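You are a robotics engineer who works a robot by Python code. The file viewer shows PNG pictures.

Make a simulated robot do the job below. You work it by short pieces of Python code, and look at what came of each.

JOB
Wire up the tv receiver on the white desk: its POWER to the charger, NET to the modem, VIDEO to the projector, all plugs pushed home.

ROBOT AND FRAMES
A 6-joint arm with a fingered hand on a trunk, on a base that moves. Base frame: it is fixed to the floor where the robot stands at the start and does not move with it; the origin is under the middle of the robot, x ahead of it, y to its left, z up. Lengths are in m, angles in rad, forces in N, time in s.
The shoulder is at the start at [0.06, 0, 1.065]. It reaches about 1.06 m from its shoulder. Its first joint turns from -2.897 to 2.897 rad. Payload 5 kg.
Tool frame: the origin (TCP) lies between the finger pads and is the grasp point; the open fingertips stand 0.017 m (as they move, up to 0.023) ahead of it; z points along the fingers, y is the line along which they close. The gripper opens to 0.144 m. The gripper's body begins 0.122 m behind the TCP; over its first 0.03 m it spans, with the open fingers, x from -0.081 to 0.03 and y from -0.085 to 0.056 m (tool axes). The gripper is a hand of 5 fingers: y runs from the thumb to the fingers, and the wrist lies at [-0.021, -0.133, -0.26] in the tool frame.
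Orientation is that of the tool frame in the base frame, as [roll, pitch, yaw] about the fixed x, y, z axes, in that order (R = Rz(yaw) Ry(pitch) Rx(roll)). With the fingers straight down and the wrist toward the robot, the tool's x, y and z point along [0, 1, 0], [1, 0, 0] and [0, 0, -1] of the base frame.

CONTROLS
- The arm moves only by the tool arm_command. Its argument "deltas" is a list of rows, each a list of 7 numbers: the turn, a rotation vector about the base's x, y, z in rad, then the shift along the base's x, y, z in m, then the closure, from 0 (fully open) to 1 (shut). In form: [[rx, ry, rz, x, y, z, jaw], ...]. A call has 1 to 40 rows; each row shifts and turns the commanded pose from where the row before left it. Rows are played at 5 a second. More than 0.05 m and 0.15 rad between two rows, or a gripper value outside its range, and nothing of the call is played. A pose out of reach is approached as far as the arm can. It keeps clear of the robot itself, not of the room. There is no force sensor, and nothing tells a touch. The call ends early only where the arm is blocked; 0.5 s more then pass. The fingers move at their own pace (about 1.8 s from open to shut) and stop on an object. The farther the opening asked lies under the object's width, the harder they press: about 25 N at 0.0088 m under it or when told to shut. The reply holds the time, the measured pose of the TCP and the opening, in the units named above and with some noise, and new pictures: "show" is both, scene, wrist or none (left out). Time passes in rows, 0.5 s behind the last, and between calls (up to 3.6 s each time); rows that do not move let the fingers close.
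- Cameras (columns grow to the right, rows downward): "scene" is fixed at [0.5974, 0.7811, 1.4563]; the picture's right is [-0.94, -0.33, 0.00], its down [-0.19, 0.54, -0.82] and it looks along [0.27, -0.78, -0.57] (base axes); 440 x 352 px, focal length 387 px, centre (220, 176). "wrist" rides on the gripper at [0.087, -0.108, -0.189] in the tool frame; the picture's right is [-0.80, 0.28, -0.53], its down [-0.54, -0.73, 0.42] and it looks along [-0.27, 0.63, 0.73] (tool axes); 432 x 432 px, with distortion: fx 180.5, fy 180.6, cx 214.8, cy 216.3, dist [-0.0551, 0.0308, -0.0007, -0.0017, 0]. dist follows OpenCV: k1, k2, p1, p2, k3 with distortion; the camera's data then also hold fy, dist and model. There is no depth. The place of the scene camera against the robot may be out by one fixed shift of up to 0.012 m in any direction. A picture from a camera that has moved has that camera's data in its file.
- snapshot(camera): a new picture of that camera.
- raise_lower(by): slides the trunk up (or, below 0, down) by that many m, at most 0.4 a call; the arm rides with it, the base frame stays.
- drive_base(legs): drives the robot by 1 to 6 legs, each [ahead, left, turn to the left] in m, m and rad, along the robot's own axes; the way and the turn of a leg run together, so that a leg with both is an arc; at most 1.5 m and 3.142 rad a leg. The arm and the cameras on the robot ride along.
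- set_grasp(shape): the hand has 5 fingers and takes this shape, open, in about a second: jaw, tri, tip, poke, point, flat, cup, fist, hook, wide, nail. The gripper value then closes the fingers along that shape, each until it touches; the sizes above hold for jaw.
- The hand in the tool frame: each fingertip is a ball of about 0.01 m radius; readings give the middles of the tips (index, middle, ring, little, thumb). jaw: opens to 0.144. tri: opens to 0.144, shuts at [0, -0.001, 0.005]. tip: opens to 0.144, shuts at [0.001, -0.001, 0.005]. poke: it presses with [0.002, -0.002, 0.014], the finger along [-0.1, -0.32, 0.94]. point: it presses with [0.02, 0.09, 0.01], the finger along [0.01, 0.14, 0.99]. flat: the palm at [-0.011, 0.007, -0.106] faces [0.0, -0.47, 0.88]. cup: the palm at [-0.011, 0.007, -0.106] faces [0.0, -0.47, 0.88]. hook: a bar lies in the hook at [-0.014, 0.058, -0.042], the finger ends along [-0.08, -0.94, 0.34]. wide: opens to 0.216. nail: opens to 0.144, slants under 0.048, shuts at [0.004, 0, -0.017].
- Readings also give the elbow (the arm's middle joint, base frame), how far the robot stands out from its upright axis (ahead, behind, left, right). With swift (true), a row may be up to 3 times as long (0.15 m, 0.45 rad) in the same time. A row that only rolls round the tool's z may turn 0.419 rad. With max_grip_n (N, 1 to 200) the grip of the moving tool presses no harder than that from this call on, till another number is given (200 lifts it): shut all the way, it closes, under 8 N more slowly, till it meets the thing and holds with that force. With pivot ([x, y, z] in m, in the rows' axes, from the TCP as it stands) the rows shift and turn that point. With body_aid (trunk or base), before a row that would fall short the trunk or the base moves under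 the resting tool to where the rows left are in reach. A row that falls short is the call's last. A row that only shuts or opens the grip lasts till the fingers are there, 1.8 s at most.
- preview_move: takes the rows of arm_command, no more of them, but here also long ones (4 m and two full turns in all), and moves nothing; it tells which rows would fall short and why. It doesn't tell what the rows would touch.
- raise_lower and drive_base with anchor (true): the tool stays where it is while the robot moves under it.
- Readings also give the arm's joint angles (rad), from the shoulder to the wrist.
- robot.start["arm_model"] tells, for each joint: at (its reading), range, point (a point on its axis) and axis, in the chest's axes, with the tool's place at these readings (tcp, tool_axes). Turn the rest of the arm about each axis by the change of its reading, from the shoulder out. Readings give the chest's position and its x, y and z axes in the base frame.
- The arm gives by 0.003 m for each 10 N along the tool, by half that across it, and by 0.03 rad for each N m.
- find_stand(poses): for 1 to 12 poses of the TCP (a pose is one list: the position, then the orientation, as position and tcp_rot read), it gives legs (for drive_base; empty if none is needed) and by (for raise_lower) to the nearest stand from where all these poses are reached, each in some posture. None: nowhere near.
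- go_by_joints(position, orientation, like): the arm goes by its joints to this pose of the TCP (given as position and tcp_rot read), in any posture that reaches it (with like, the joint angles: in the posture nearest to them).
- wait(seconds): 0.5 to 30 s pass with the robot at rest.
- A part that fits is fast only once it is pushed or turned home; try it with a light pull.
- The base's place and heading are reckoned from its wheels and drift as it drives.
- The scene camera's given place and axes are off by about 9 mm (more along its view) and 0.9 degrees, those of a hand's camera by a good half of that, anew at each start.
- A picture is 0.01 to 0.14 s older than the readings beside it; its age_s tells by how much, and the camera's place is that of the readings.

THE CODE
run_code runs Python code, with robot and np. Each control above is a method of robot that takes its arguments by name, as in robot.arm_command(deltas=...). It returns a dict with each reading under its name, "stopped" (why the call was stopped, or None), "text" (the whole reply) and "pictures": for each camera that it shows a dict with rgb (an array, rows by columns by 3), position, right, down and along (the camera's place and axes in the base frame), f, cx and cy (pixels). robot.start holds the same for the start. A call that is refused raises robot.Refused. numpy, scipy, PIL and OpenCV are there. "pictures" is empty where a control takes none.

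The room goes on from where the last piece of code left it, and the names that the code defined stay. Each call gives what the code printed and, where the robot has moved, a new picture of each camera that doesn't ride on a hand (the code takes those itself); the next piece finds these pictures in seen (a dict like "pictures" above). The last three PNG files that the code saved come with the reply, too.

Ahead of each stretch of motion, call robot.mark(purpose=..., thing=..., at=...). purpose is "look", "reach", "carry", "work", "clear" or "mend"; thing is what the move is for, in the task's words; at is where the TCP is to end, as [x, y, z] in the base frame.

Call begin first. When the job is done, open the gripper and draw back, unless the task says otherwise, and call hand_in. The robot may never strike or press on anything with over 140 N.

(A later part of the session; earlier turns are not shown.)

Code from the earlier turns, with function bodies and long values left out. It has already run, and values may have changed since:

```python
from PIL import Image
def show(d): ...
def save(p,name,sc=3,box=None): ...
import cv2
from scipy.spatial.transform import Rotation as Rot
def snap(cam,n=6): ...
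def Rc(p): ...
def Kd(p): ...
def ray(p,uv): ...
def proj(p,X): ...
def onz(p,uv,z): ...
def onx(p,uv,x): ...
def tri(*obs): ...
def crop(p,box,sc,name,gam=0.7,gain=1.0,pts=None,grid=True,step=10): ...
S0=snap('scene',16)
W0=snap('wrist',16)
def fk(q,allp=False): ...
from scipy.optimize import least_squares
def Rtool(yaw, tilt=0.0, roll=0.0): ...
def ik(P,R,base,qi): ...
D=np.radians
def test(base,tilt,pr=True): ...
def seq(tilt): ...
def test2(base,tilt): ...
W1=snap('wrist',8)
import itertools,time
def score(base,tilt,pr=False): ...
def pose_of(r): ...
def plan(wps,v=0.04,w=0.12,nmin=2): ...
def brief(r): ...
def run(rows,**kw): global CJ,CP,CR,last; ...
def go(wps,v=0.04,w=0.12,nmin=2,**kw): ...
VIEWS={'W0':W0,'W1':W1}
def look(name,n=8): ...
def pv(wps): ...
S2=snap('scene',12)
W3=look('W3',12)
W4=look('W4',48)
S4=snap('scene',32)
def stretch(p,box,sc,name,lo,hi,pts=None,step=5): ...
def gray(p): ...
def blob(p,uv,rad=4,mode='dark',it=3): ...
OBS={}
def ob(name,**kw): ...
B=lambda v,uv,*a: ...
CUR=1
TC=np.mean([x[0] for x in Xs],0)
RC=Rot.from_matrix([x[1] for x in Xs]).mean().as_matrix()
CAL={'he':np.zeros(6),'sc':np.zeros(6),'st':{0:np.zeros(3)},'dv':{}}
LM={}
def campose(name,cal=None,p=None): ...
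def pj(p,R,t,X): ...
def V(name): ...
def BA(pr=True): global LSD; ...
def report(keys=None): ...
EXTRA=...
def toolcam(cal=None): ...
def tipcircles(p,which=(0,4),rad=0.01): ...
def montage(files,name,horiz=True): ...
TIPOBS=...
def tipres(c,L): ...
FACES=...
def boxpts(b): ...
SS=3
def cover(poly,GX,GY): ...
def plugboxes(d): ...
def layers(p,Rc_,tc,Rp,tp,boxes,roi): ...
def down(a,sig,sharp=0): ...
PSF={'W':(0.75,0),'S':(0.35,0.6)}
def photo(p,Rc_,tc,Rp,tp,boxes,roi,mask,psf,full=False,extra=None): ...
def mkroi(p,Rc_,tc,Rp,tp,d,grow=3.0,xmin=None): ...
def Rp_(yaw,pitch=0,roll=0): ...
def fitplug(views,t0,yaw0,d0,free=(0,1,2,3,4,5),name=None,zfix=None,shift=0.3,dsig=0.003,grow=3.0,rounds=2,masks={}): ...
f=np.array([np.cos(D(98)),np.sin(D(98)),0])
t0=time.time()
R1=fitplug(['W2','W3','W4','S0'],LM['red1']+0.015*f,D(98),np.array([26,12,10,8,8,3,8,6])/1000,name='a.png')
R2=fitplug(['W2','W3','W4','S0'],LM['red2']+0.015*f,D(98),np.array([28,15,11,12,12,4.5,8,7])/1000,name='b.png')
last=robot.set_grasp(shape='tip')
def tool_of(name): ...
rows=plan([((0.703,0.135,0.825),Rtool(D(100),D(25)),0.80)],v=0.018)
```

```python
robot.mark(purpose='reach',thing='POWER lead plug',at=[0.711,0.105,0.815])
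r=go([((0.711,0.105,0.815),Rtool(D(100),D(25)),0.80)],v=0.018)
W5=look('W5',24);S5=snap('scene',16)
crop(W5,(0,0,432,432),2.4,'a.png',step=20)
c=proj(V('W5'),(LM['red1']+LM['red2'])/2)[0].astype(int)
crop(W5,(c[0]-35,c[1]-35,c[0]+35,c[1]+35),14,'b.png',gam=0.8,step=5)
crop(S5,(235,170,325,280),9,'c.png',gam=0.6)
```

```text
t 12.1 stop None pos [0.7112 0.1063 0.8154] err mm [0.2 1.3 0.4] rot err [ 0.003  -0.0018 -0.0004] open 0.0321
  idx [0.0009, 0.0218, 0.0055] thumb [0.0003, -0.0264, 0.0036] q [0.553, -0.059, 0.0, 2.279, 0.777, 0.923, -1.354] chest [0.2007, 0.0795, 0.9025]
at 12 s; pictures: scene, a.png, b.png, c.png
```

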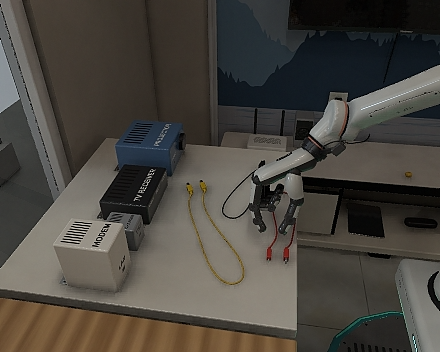

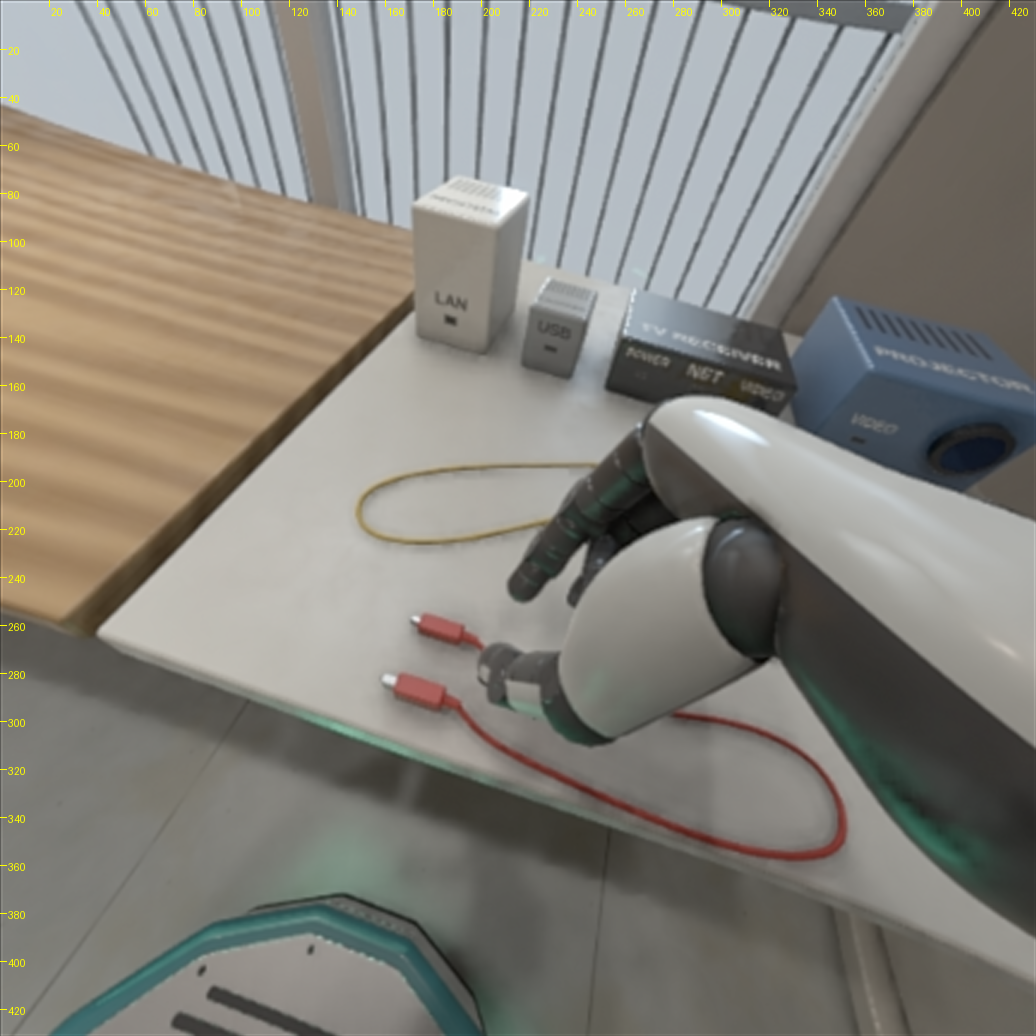

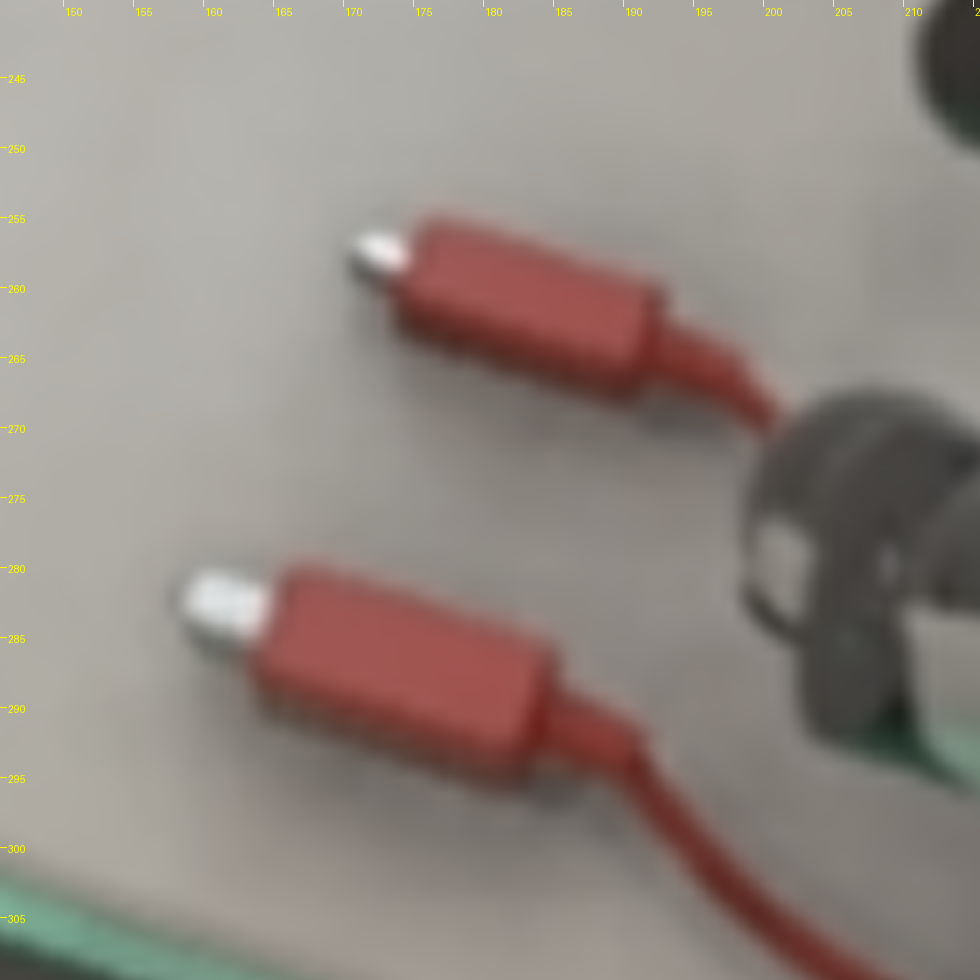

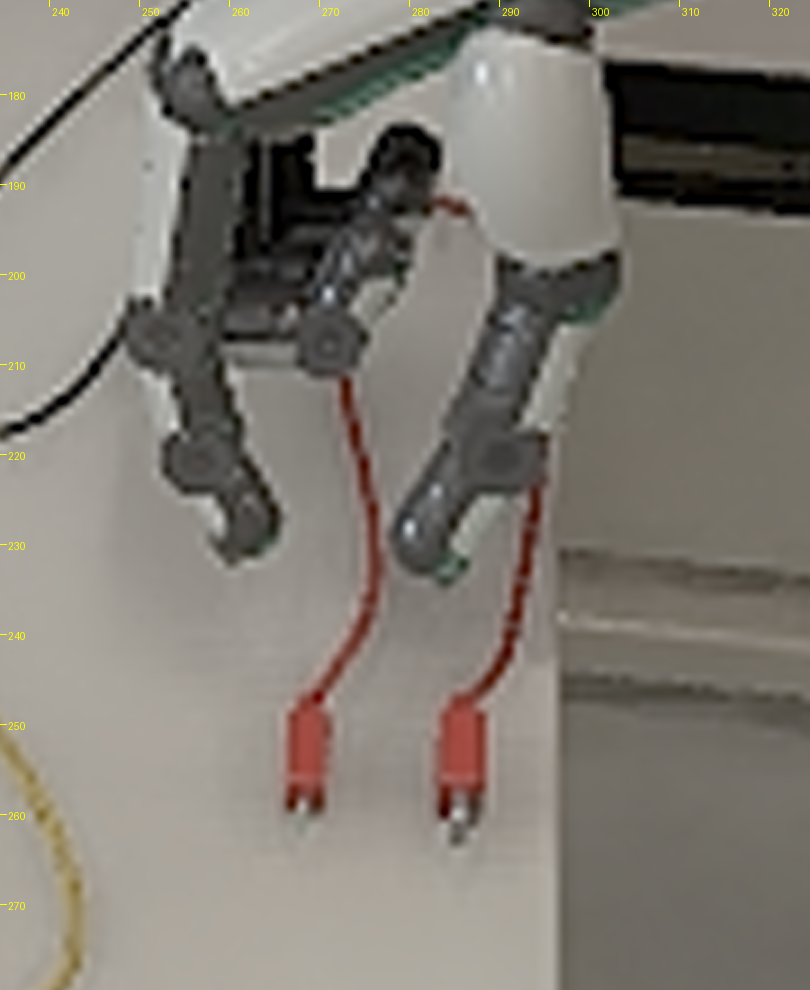

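```python
W5=look('W5',64)
crop(W5,(165,110,255,160),12,'t1.png',gam=0.8,step=5)
stretch(W5,(248,135,338,180),12,'t2.png',15,75)
montage(['t1.png','t2.png'],'a.png',False)
crop(W5,(335,160,385,195),16,'b.png',gam=0.6,step=5)
def autoblob(view,keys):
    for k,rad,mode in keys:
        uv=proj(V(view),LM[k])[0];b=blob(VIEWS[view],uv,rad,mode);print(k,uv.round(1),b);OBS[k][view]=b
autoblob('W5',[('lan',3.5,'dark'),('usb',3.2,'dark'),('pvid',3.5,'dark'),('red1',12,'red'),('red2',14,'red')])
BA();report(['lan','usb','pvid','red1','red2'])
R1=fitplug(['W4','W5','S0'],R1[0],R1[1],np.array([28,11,9,7,6,3,8,5])/1000,name='t1.png')
R2=fitplug(['W4','W5','S0'],R2[0],R2[1],np.array([30,14,10,9,8,4,8,5])/1000,name='t2.png')
montage(['t1.png','t2.png'],'c.png',False)
```

```text
lan [187.6 133.5] (np.float64(187.25), np.float64(133.0))
usb [229.4 145.5] (np.float64(228.95), np.float64(144.87))
pvid [356.7 183.3] (np.float64(357.1), np.float64(182.95))
red1 [185.7 262.4] (np.float64(185.11), np.float64(262.53))
red2 [177.9 288.9] (np.float64(177.57), np.float64(288.74))
cost 10.70611874172457 n 178
he [-2.3  2.2  3.3  0.7  3.1  2.3] +- [2.7 2.3 3.7 1.2 1.  1.4]
sc [ 15.7  -6.1  12.5  -9.9   5.3 -10.4]
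st {0: array([-0.1, -4.2,  6.3])}
dv W0 [ 0.3  0.4  0.4 -0.1  0.  -0. ]
dv W2 [-0.3 -0.9 -0.1  0.1 -0.1  0.1]
dv W3 [-0.4  0.2 -0.4 -0.  -0.1 -0. ]
dv W4 [ 0.4 -0.1  0.4 -0.   0.1  0.1]
dv W5 [-0.1  0.3 -0.1  0.  -0.  -0.1]
lan [0.9908 0.3195 0.7921] [2.3 1.4 1.9] {'W2': (0.1, -0.1), 'W3': (0.1, 0.1), 'W4': (-0.1, -0.1), 'S0': (0.0, 0.0), 'W5': (0.0, 0.1)}
usb [1.0123 0.2111 0.7908] [2.1 1.4 1.9] {'W0': (-0.1, -0.0), 'W2': (-0.0, -0.0), 'W3': (0.1, 0.1), 'W4': (-0.0, -0.1), 'S0': (-0.0, 0.0), 'W5': (0.1, 0.1)}
pvid [ 1.0732 -0.1094  0.7899] [2.4 1.9 2.1] {'W0': (-0.1, 0.2), 'W2': (-0.0, -0.0), 'S0': (-0.0, -0.3), 'W5': (-0.1, -0.0)}
red1 [0.705  0.1449 0.7661] [1.3 0.9 2.2] {'W2': (-0.1, -0.1), 'W3': (0.1, 0.1), 'W4': (-0.1, -0.2), 'S0': (0.5, -0.1), 'W5': (0.1, -0.2)}
red2 [0.6669 0.1333 0.7675] [1.2 0.9 2.4] {'W2': (0.3, 0.0), 'W3': (0.1, 0.2), 'W4': (0.0, -0.1), 'S0': (-0.0, 0.4), 'W5': (-0.1, 0.0)}
front [0.702  0.1608 0.765 ] yaw 101.0 dims mm [26.8  9.6 11.8  5.4  2.5  7.8  8.   5. ] bottom 0.7591 shifts [[0.24, 0.31], [-0.29, -0.06], [-0.29, 0.1]] cost 274.1 sd [0.32 0.3  0.72 0.08 0.17 0.13 0.39 0.2  0.24 0.59]
front [0.6637 0.1511 0.7661] yaw 101.2 dims mm [27.3 10.5 15.1  7.7  4.4 11.9  8.   5. ] bottom 0.7585 shifts [[0.29, 0.58], [-0.1, 0.33], [0.01, -0.23]] cost 371.1 sd [0.1  0.22 0.55 0.06 0.12 0.11 0.44 0.16 0.11 0.63]
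at 12 s; pictures: a.png, b.png, c.png
```

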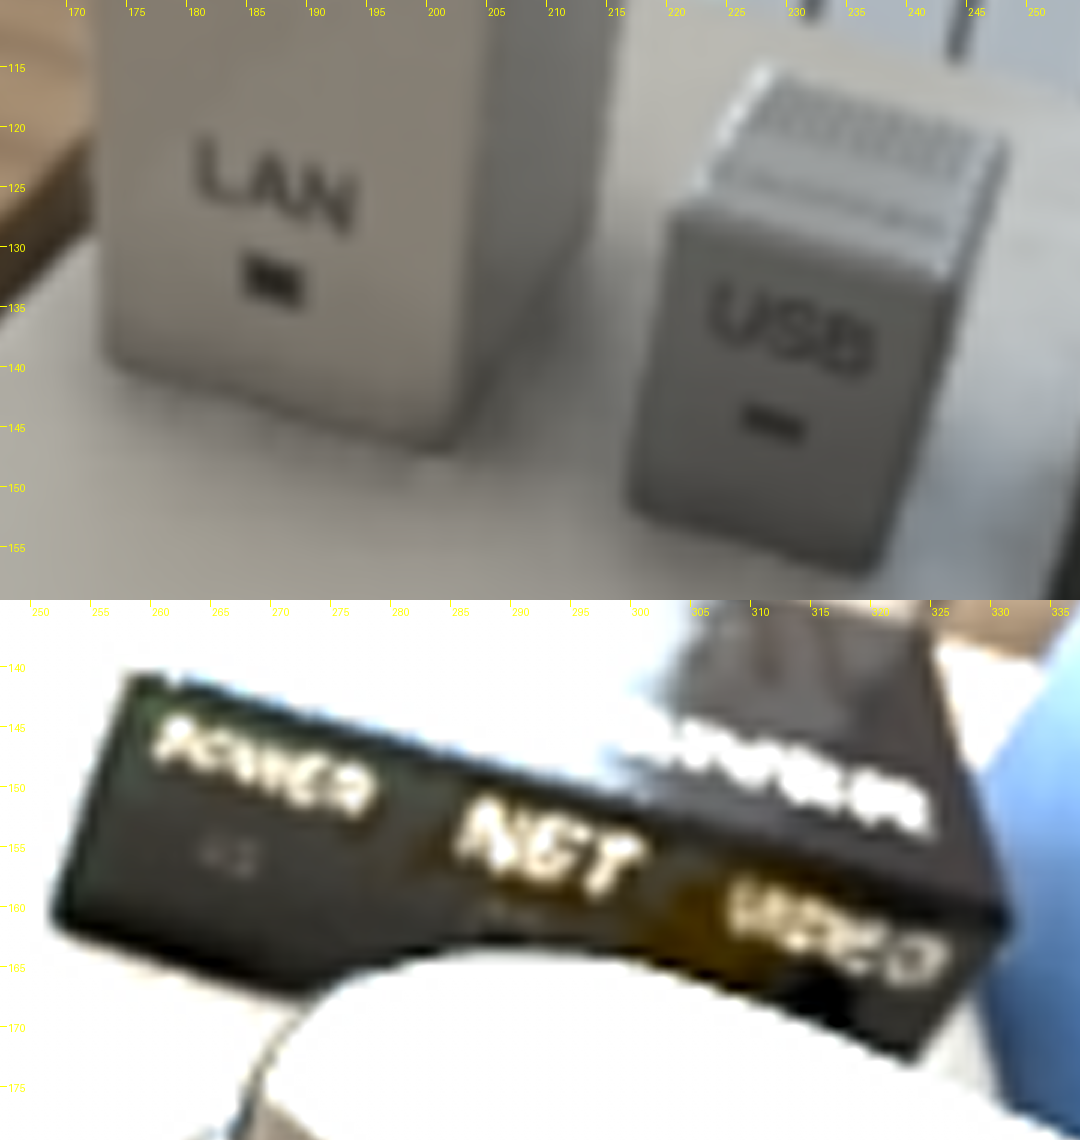

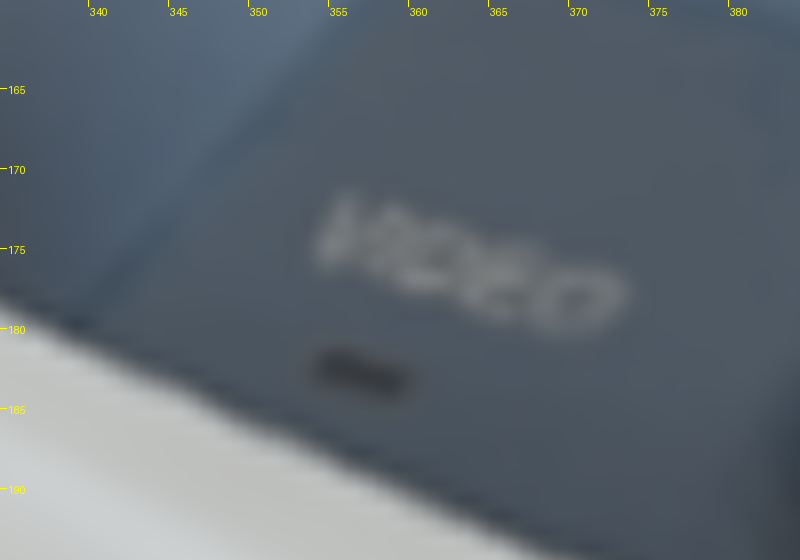

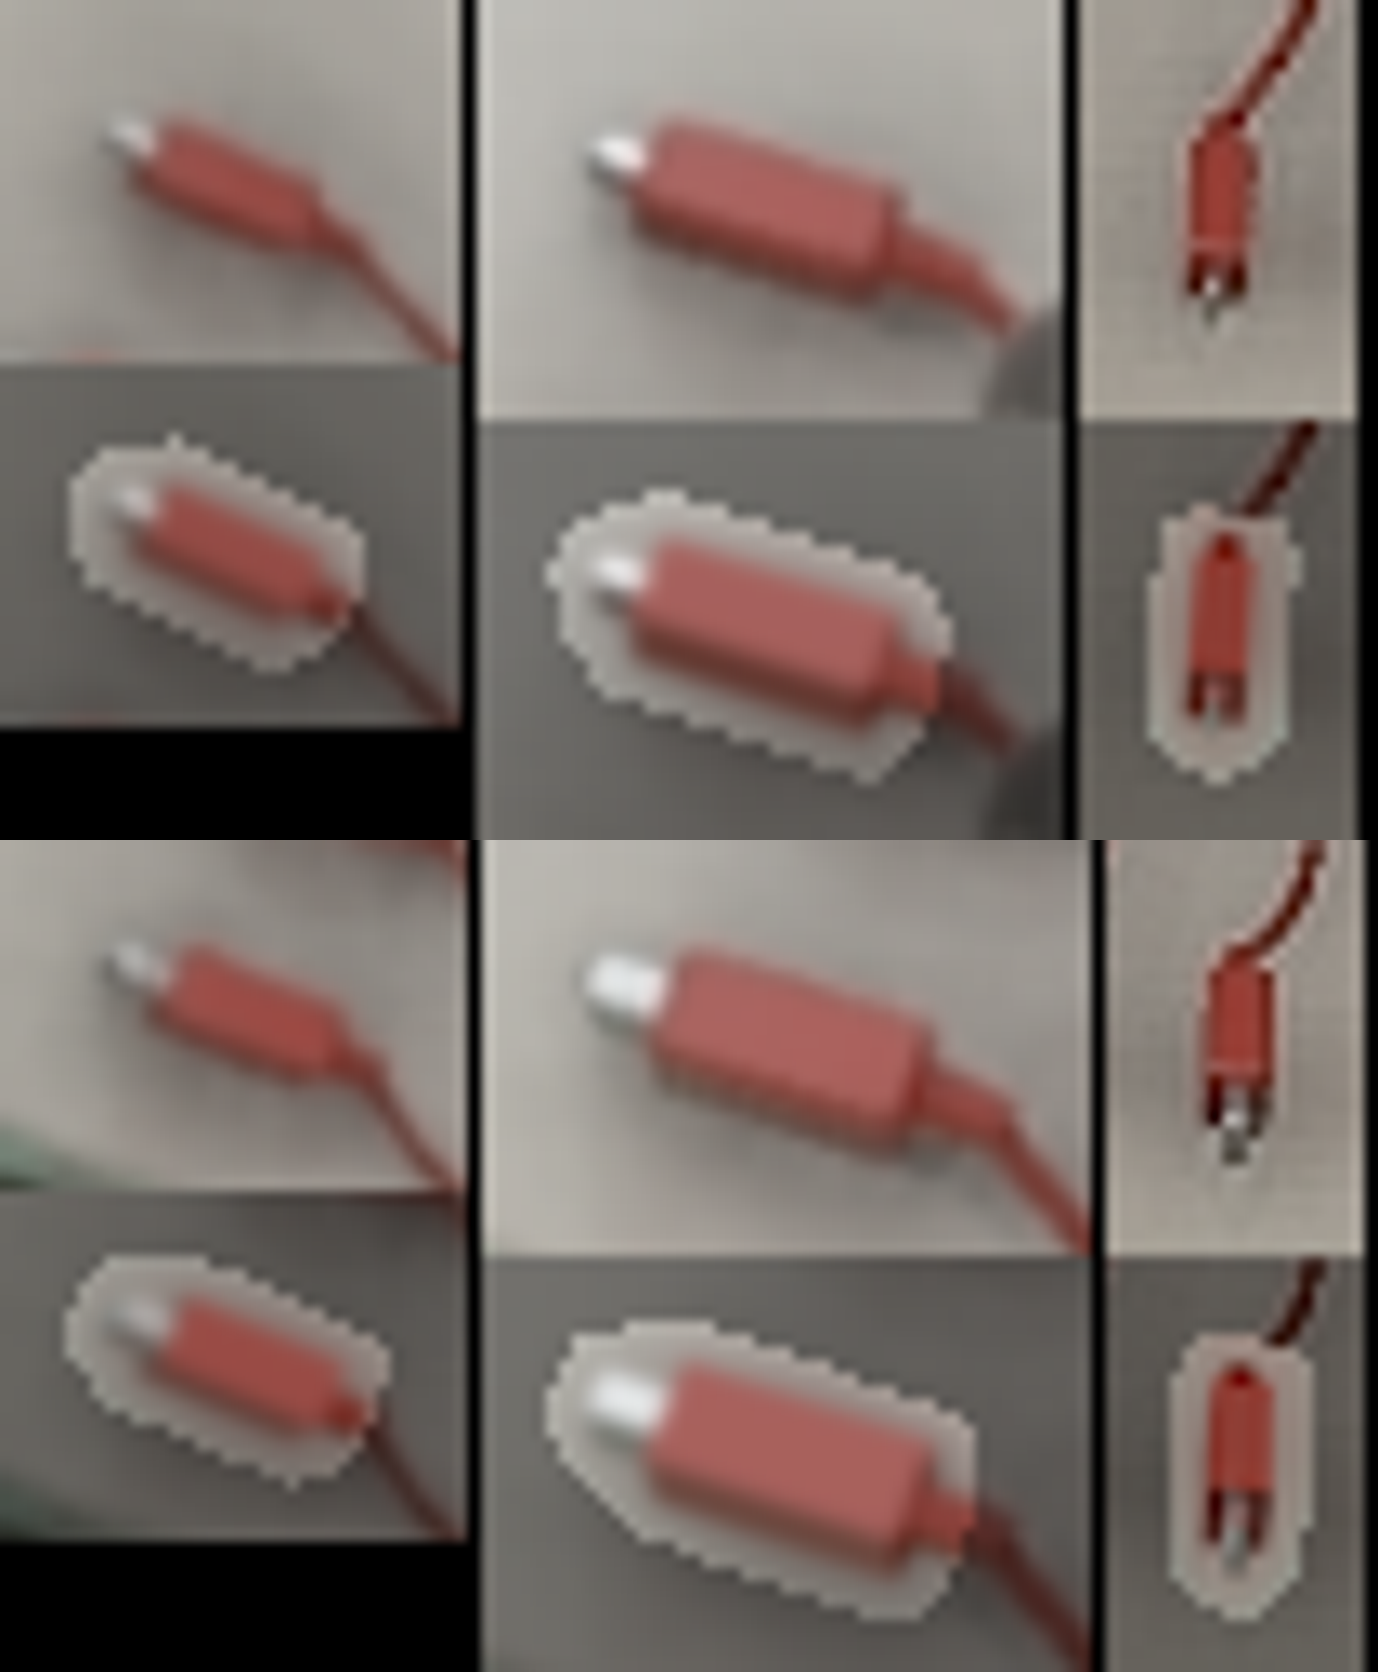

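```python
print('flat hypothesis')
fitplug(['W4','W5','S0'],R2[0],R2[1],np.array([28,15,10.5,9,12,4.5,8,5])/1000,free=(0,2,3),name='t1.png')
print('edge hypothesis')
fitplug(['W4','W5','S0'],R2[0],R2[1],np.array([28,10.5,15,9,4.5,12,8,5])/1000,free=(0,2,3),name='t2.png')
montage(['t1.png','t2.png'],'a.png',False)
crop(W0,(112,88,140,115),18,'t1.png',gam=0.8,step=5);crop(W0,(128,145,156,172),18,'t2.png',gam=0.6,step=5);crop(W3,(213,232,241,259),18,'t3.png',gam=0.8,step=5)
montage(['t1.png','t2.png','t3.png'],'b.png')
crop(S0,(182,175,210,202),18,'t1.png',gam=0.8,step=5);crop(S0,(253,152,281,179),18,'t2.png',gam=0.5,step=5);crop(S5,(262,240,292,267),18,'t3.png',gam=0.8,step=5)
montage(['t1.png','t2.png','t3.png'],'c.png')
```

```text
flat hypothesis
front [0.6686 0.1533 0.7645] yaw 97.1 dims mm [27.3 15.   1.5  7.8 12.   4.5  8.   5. ] bottom 0.7637 shifts [[0.62, 2.08], [-0.51, 1.83], [1.77, -1.61]] cost 1491.6 sd [0.12 0.12 0.39 0.05 0.14 0.26 0.21]
edge hypothesis
front [0.6633 0.1508 0.7663] yaw 101.3 dims mm [27.3 10.5 15.4  7.7  4.5 12.   8.   5. ] bottom 0.7586 shifts [[0.14, 0.32], [-0.11, 0.04], [-0.18, -0.11]] cost 353.5 sd [0.11 0.2  0.55 0.05 0.13 0.38 0.14]
at 12 s; pictures: a.png, b.png, c.png
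```

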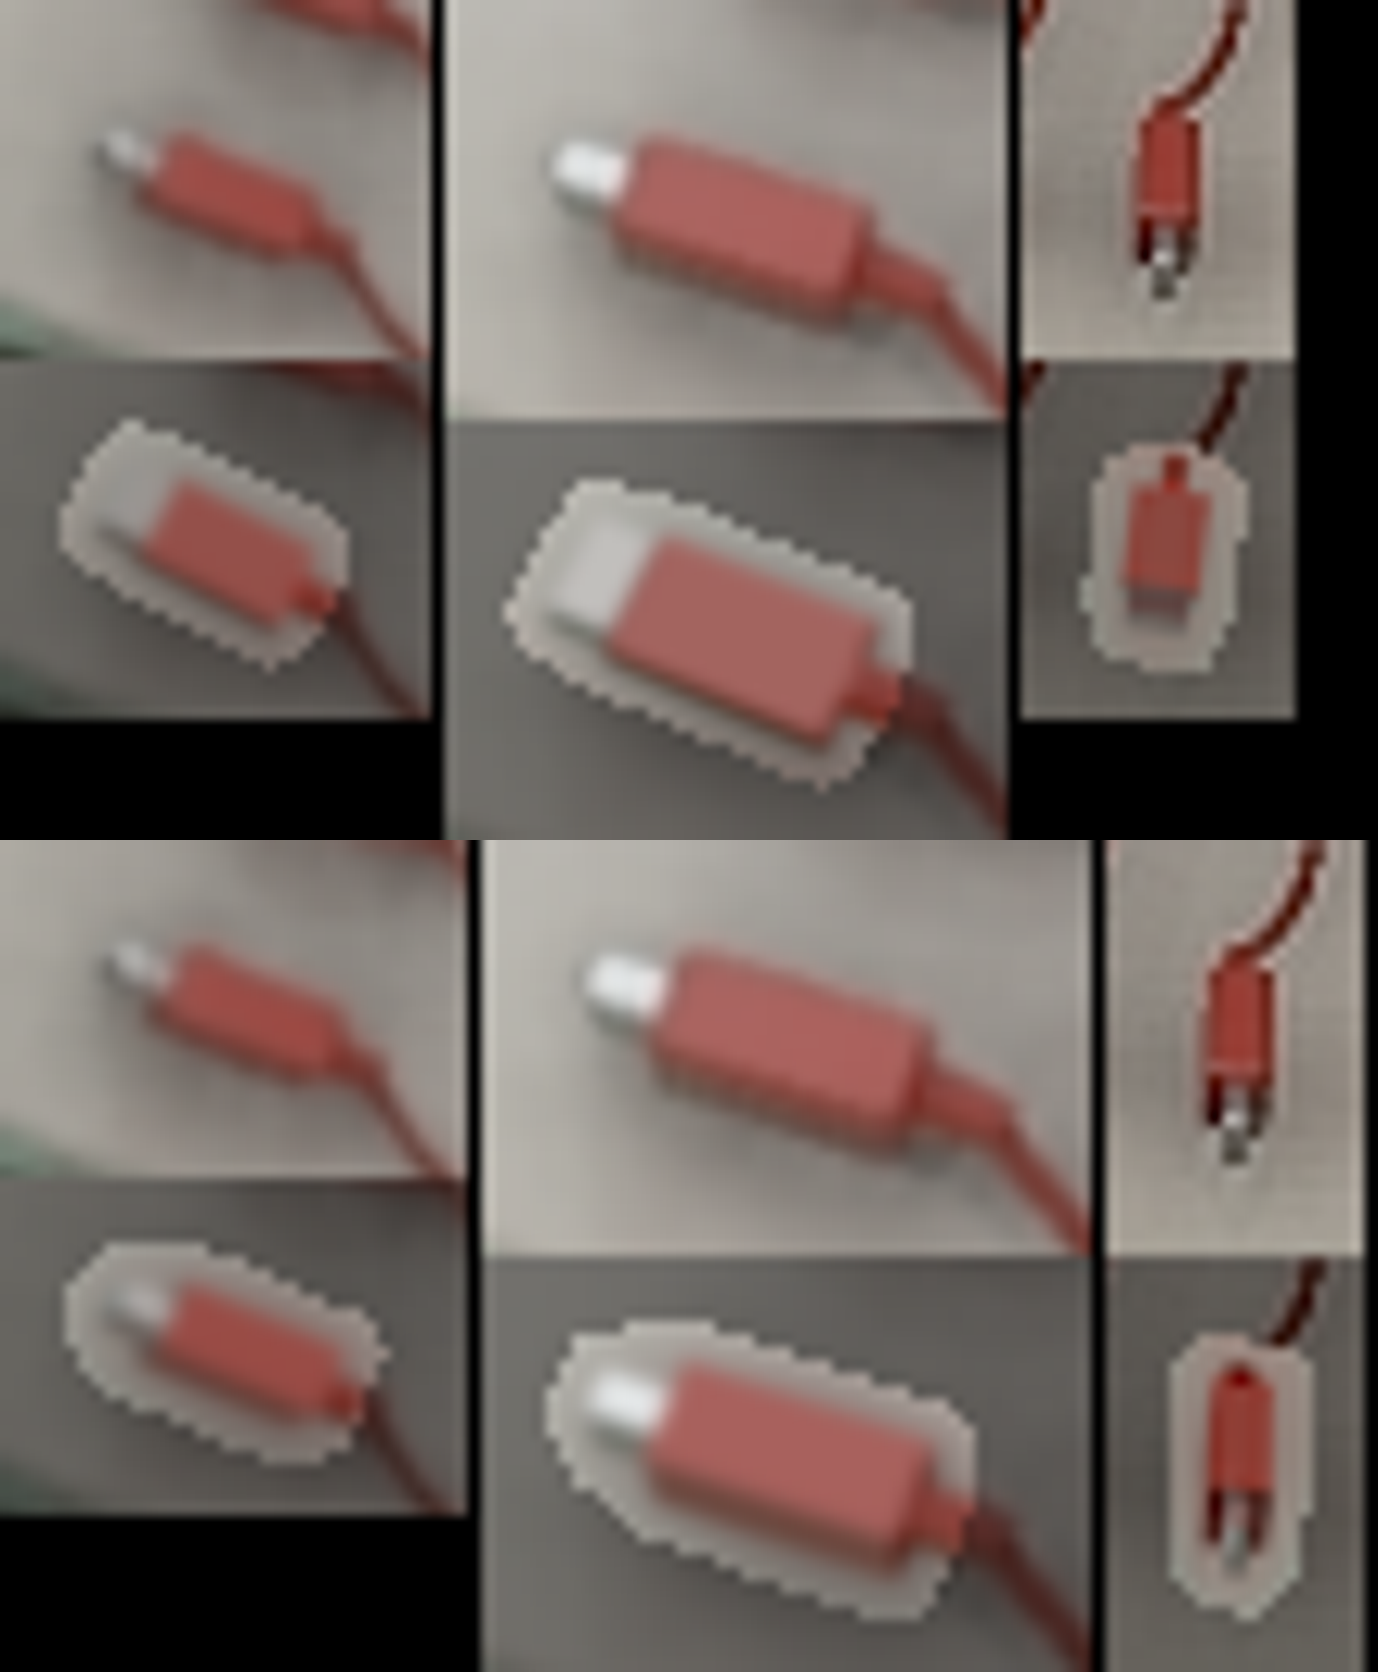

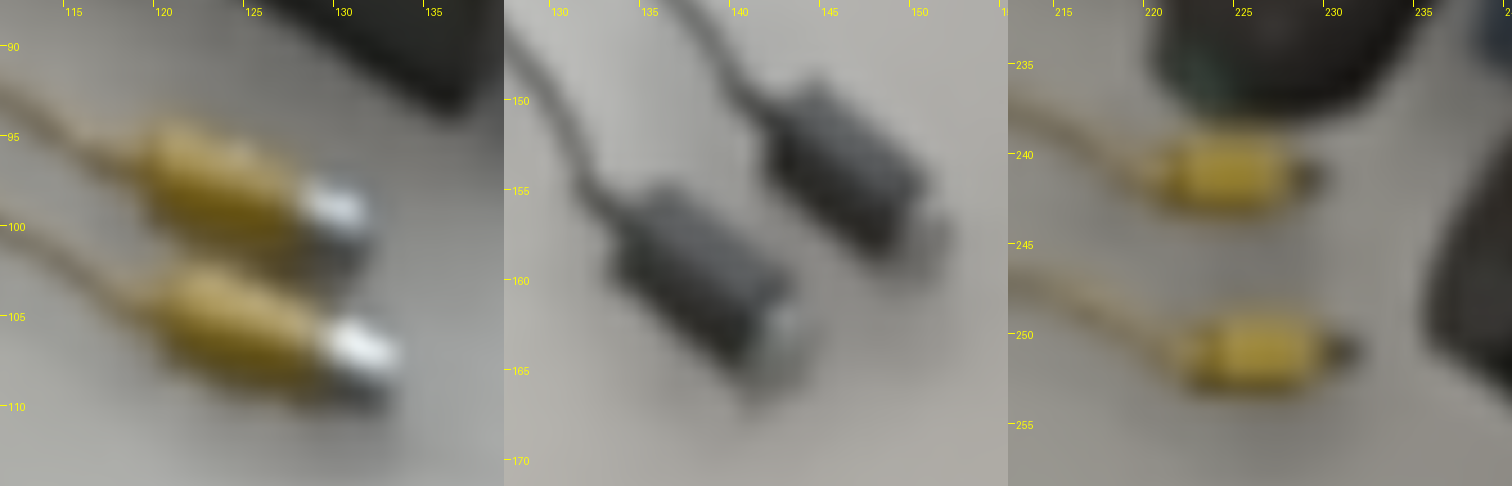

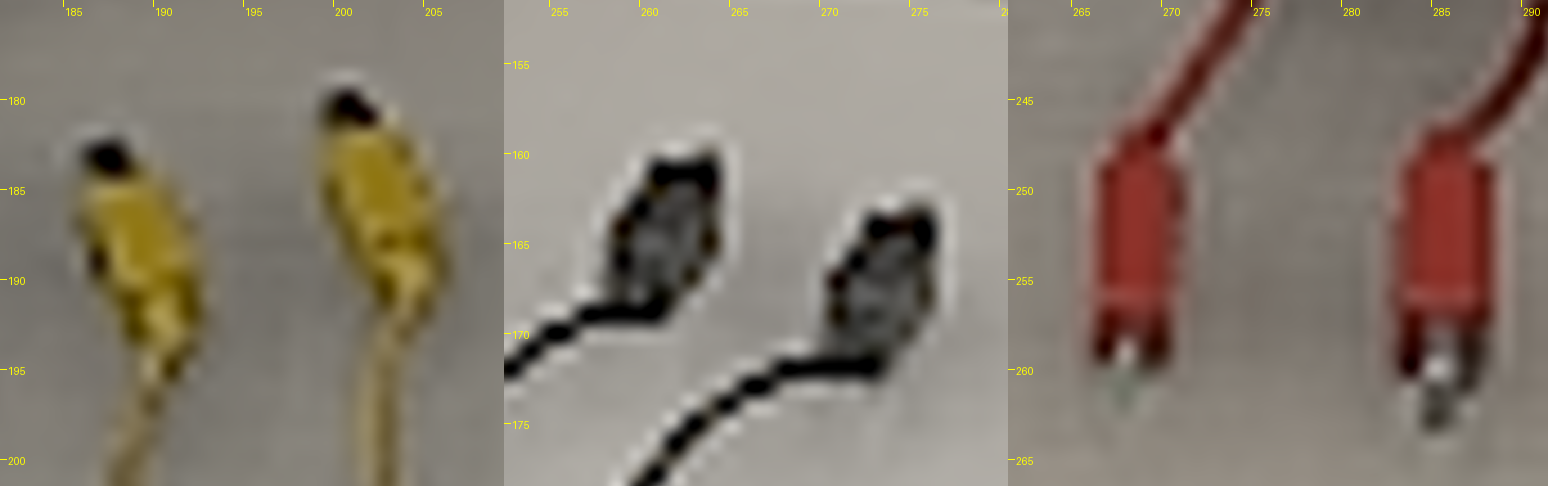

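```python
fv=lambda a:np.array([np.cos(a),np.sin(a),0])
Y1=fitplug(['W0','W2','W3','S0'],LM['yel1']+0.014*fv(D(-52)),D(-52),np.array([27,14,14,10,9,9,8,5])/1000,name='t1.png',grow=2.2)
Y2=fitplug(['W0','W2','W3','S0'],LM['yel2']+0.014*fv(D(-52)),D(-52),np.array([27,14,14,10,9,9,8,5])/1000,name='t2.png',grow=2.2)
montage(['t1.png','t2.png'],'a.png',False)
K1=fitplug(['W0','S0'],LM['blk1']+0.014*fv(D(-88)),D(-88),np.array([27,14,14,8,9,9,8,5])/1000,name='t1.png',grow=2.5)
K2=fitplug(['W0','S0'],LM['blk2']+0.014*fv(D(-88)),D(-88),np.array([27,14,14,8,9,9,8,5])/1000,name='t2.png',grow=2.5)
montage(['t1.png','t2.png'],'b.png')
def rect(name,X,e1,e2,a,b,res=0.0002):
    p=VIEWS[name];R,t=campose(name);s,tt=np.meshgrid(np.arange(-a,a,res),np.arange(b,-b,-res))
    uv=pj(p,R,t,X+s.reshape(-1,1)*e1+tt.reshape(-1,1)*e2).reshape(s.shape+(2,)).astype(np.float32)
    return cv2.remap(p['rgb'].astype(np.float32),uv[...,0],uv[...,1],cv2.INTER_CUBIC)
PHI=np.arctan2(*(LM['dNL']-LM['dNR'])[1::-1])-np.pi/2;print(np.degrees(PHI))
U=fv(PHI);Vv=fv(PHI+np.pi/2);Z=np.array([0,0,1.])
def nrm(a):
    lo,hi=np.percentile(a,[0.5,99.5]);return np.clip((a-lo)/(hi-lo),0,1)*255
im=np.vstack([np.hstack([nrm(rect(v,LM[k]+0.008*Z,-Vv,Z,0.03,0.025)) for k in ('lan','usb','pvid')]) for v in ('W5','W4','W0','S0')])
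Image.fromarray(im.astype(np.uint8)).save('c.png')
```

```text
front [ 0.9939 -0.0348  0.7631] yaw -54.5 dims mm [27.9 10.  16.6 10.4  8.1 17.2  8.   5. ] bottom 0.7548 shifts [[0.21, -0.14], [-0.08, -0.12], [-0.23, 0.23], [0.06, 0.05]] cost 371.1 sd [0.69 0.52 0.65 0.2  0.49 0.51 0.42 0.51 0.56 0.46]
front [ 0.9619 -0.0596  0.766 ] yaw -54.0 dims mm [29.6 12.3 12.7 11.   7.8 12.5  8.   5. ] bottom 0.7596 shifts [[0.38, 0.0], [-0.33, -0.1], [-0.17, 0.23], [0.04, 0.15]] cost 205.4 sd [0.6  0.5  0.62 0.17 0.44 0.46 0.42 0.42 0.59 0.49]
front [ 0.8188 -0.2256  0.7659] yaw -96.0 dims mm [27.3 11.9 17.8  7.5  5.2 17.2  8.   5. ] bottom 0.757 shifts [[0.1, -0.5], [0.14, 0.04]] cost 166.7 sd [0.61 0.85 0.82 0.22 0.57 0.34 0.51 0.97 1.01 1.11]
front [ 0.7787 -0.2238  0.7664] yaw -95.6 dims mm [29.5 12.4 16.7  5.  11.4 17.3  8.   5. ] bottom 0.758 shifts [[-0.07, -0.56], [0.17, 0.21]] cost 164.2 sd [0.6  0.77 0.73 0.21 0.65 0.36 0.57 1.   0.63 0.95]
10.702638150275643
at 12 s; pictures: a.png, b.png, c.png
```

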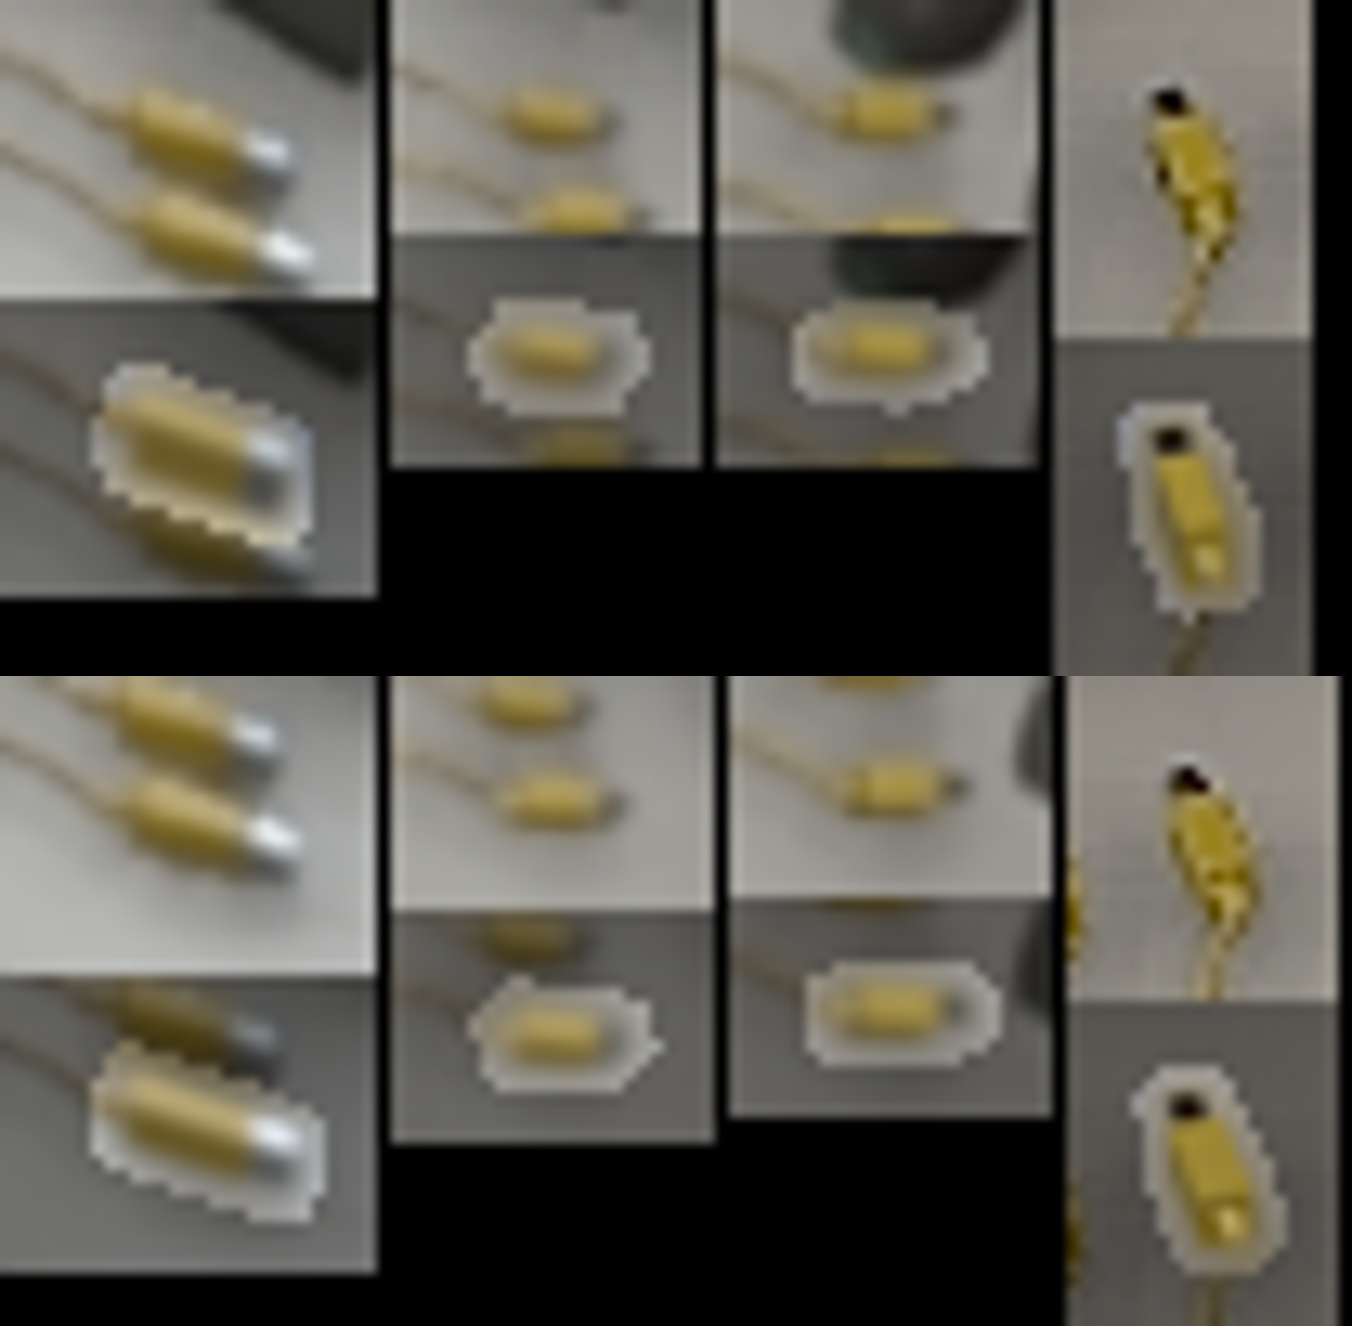

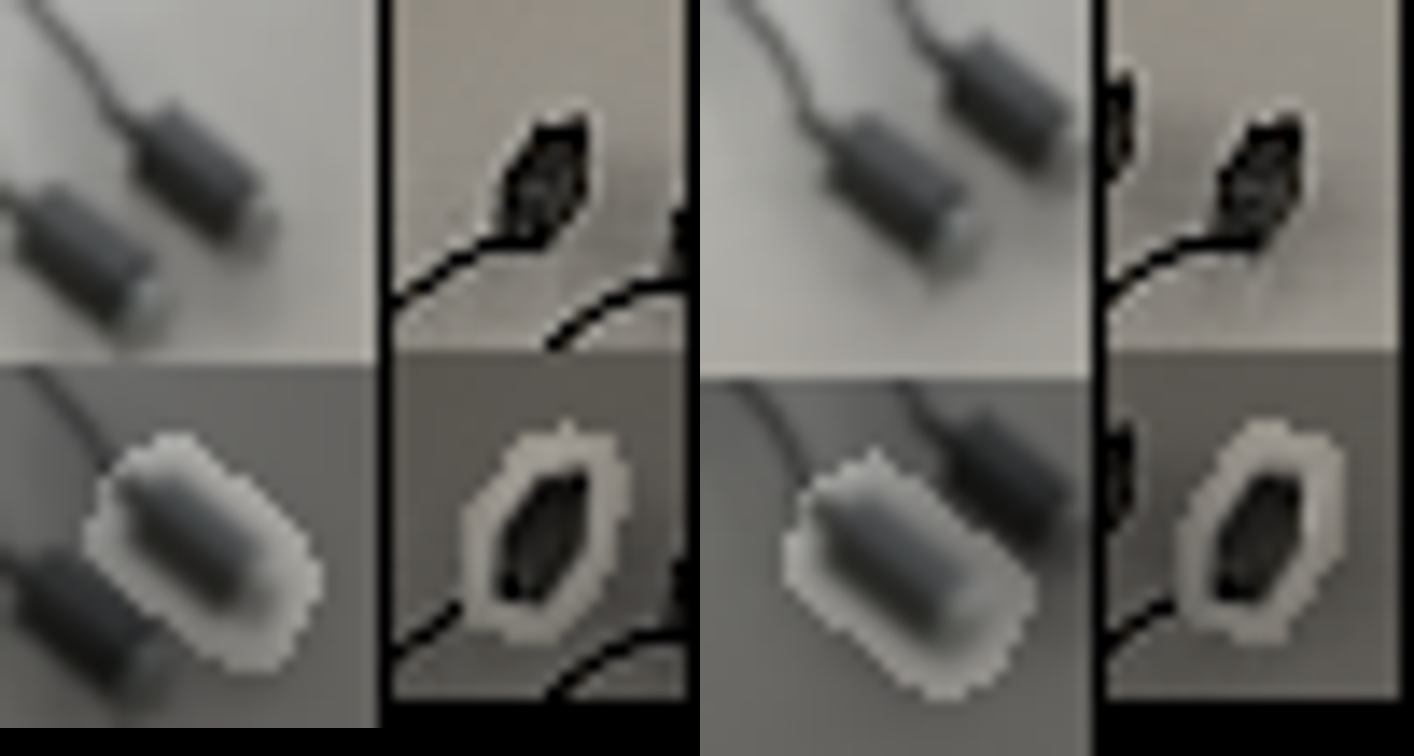

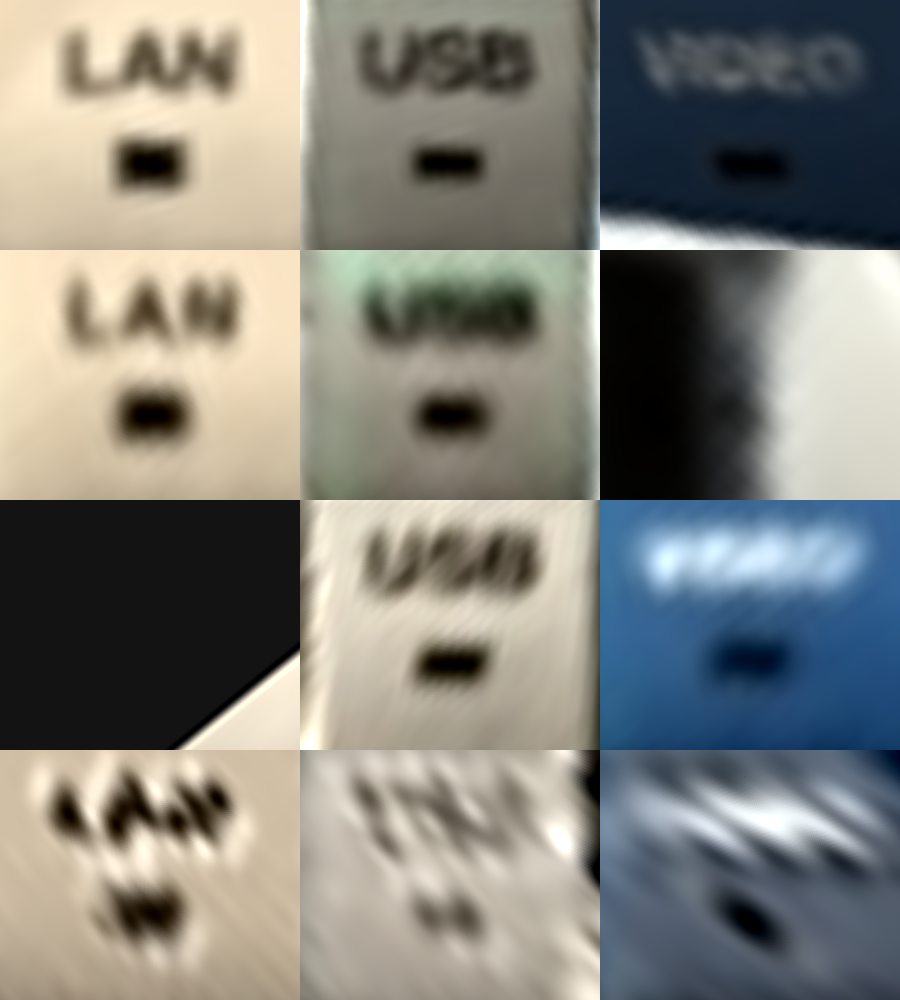

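```python
def tipsW(name,which=(0,4)):
    p=VIEWS[name];P,R=pose_of(p['read']);P2,R2=tool_of(name)
    P=(P+P2)/2;R=Rot.from_matrix([R,R2]).mean().as_matrix()
    X=np.array(p['read']['fingertips'])[list(which)]@R.T+P
    if p.get('stand',CUR)!=CUR:
        a=CAL['st'][p['stand']];X=X@Rot.from_rotvec([0,0,a[2]]).as_matrix().T+[a[0],a[1],0]
    return X
def circ(pv,X,rad=0.009):
    out=[]
    for c in np.atleast_2d(X):
        d=c-pv['position'];d/=np.linalg.norm(d);a=np.cross(d,Z);a/=np.linalg.norm(a);b=np.cross(d,a)
        out.append(proj(pv,[c]+[c+rad*(np.cos(s)*a+np.sin(s)*b) for s in np.linspace(0,2*np.pi,16,endpoint=False)]))
    return np.vstack(out)
S5=snap('scene',48);SV=V('S0')
crop(S5,(248,210,298,242),22,'a.png',gam=0.6,pts=circ(SV,tipsW('W5')),step=5)
crop(S4,(262,162,322,192),18,'t1.png',gam=0.6,pts=circ(SV,tipsW('W4')),step=5)
crop(S2,(380,70,440,100),18,'t2.png',gam=0.6,pts=circ(SV,tipsW('W2')),step=5)
montage(['t1.png','t2.png'],'b.png',False)
crop(W5,(190,228,245,300),14,'c.png',gam=0.6,pts=tipcircles(W5,rad=0.009),step=5)
```

```text
at 12 s; pictures: a.png, b.png, c.png
```

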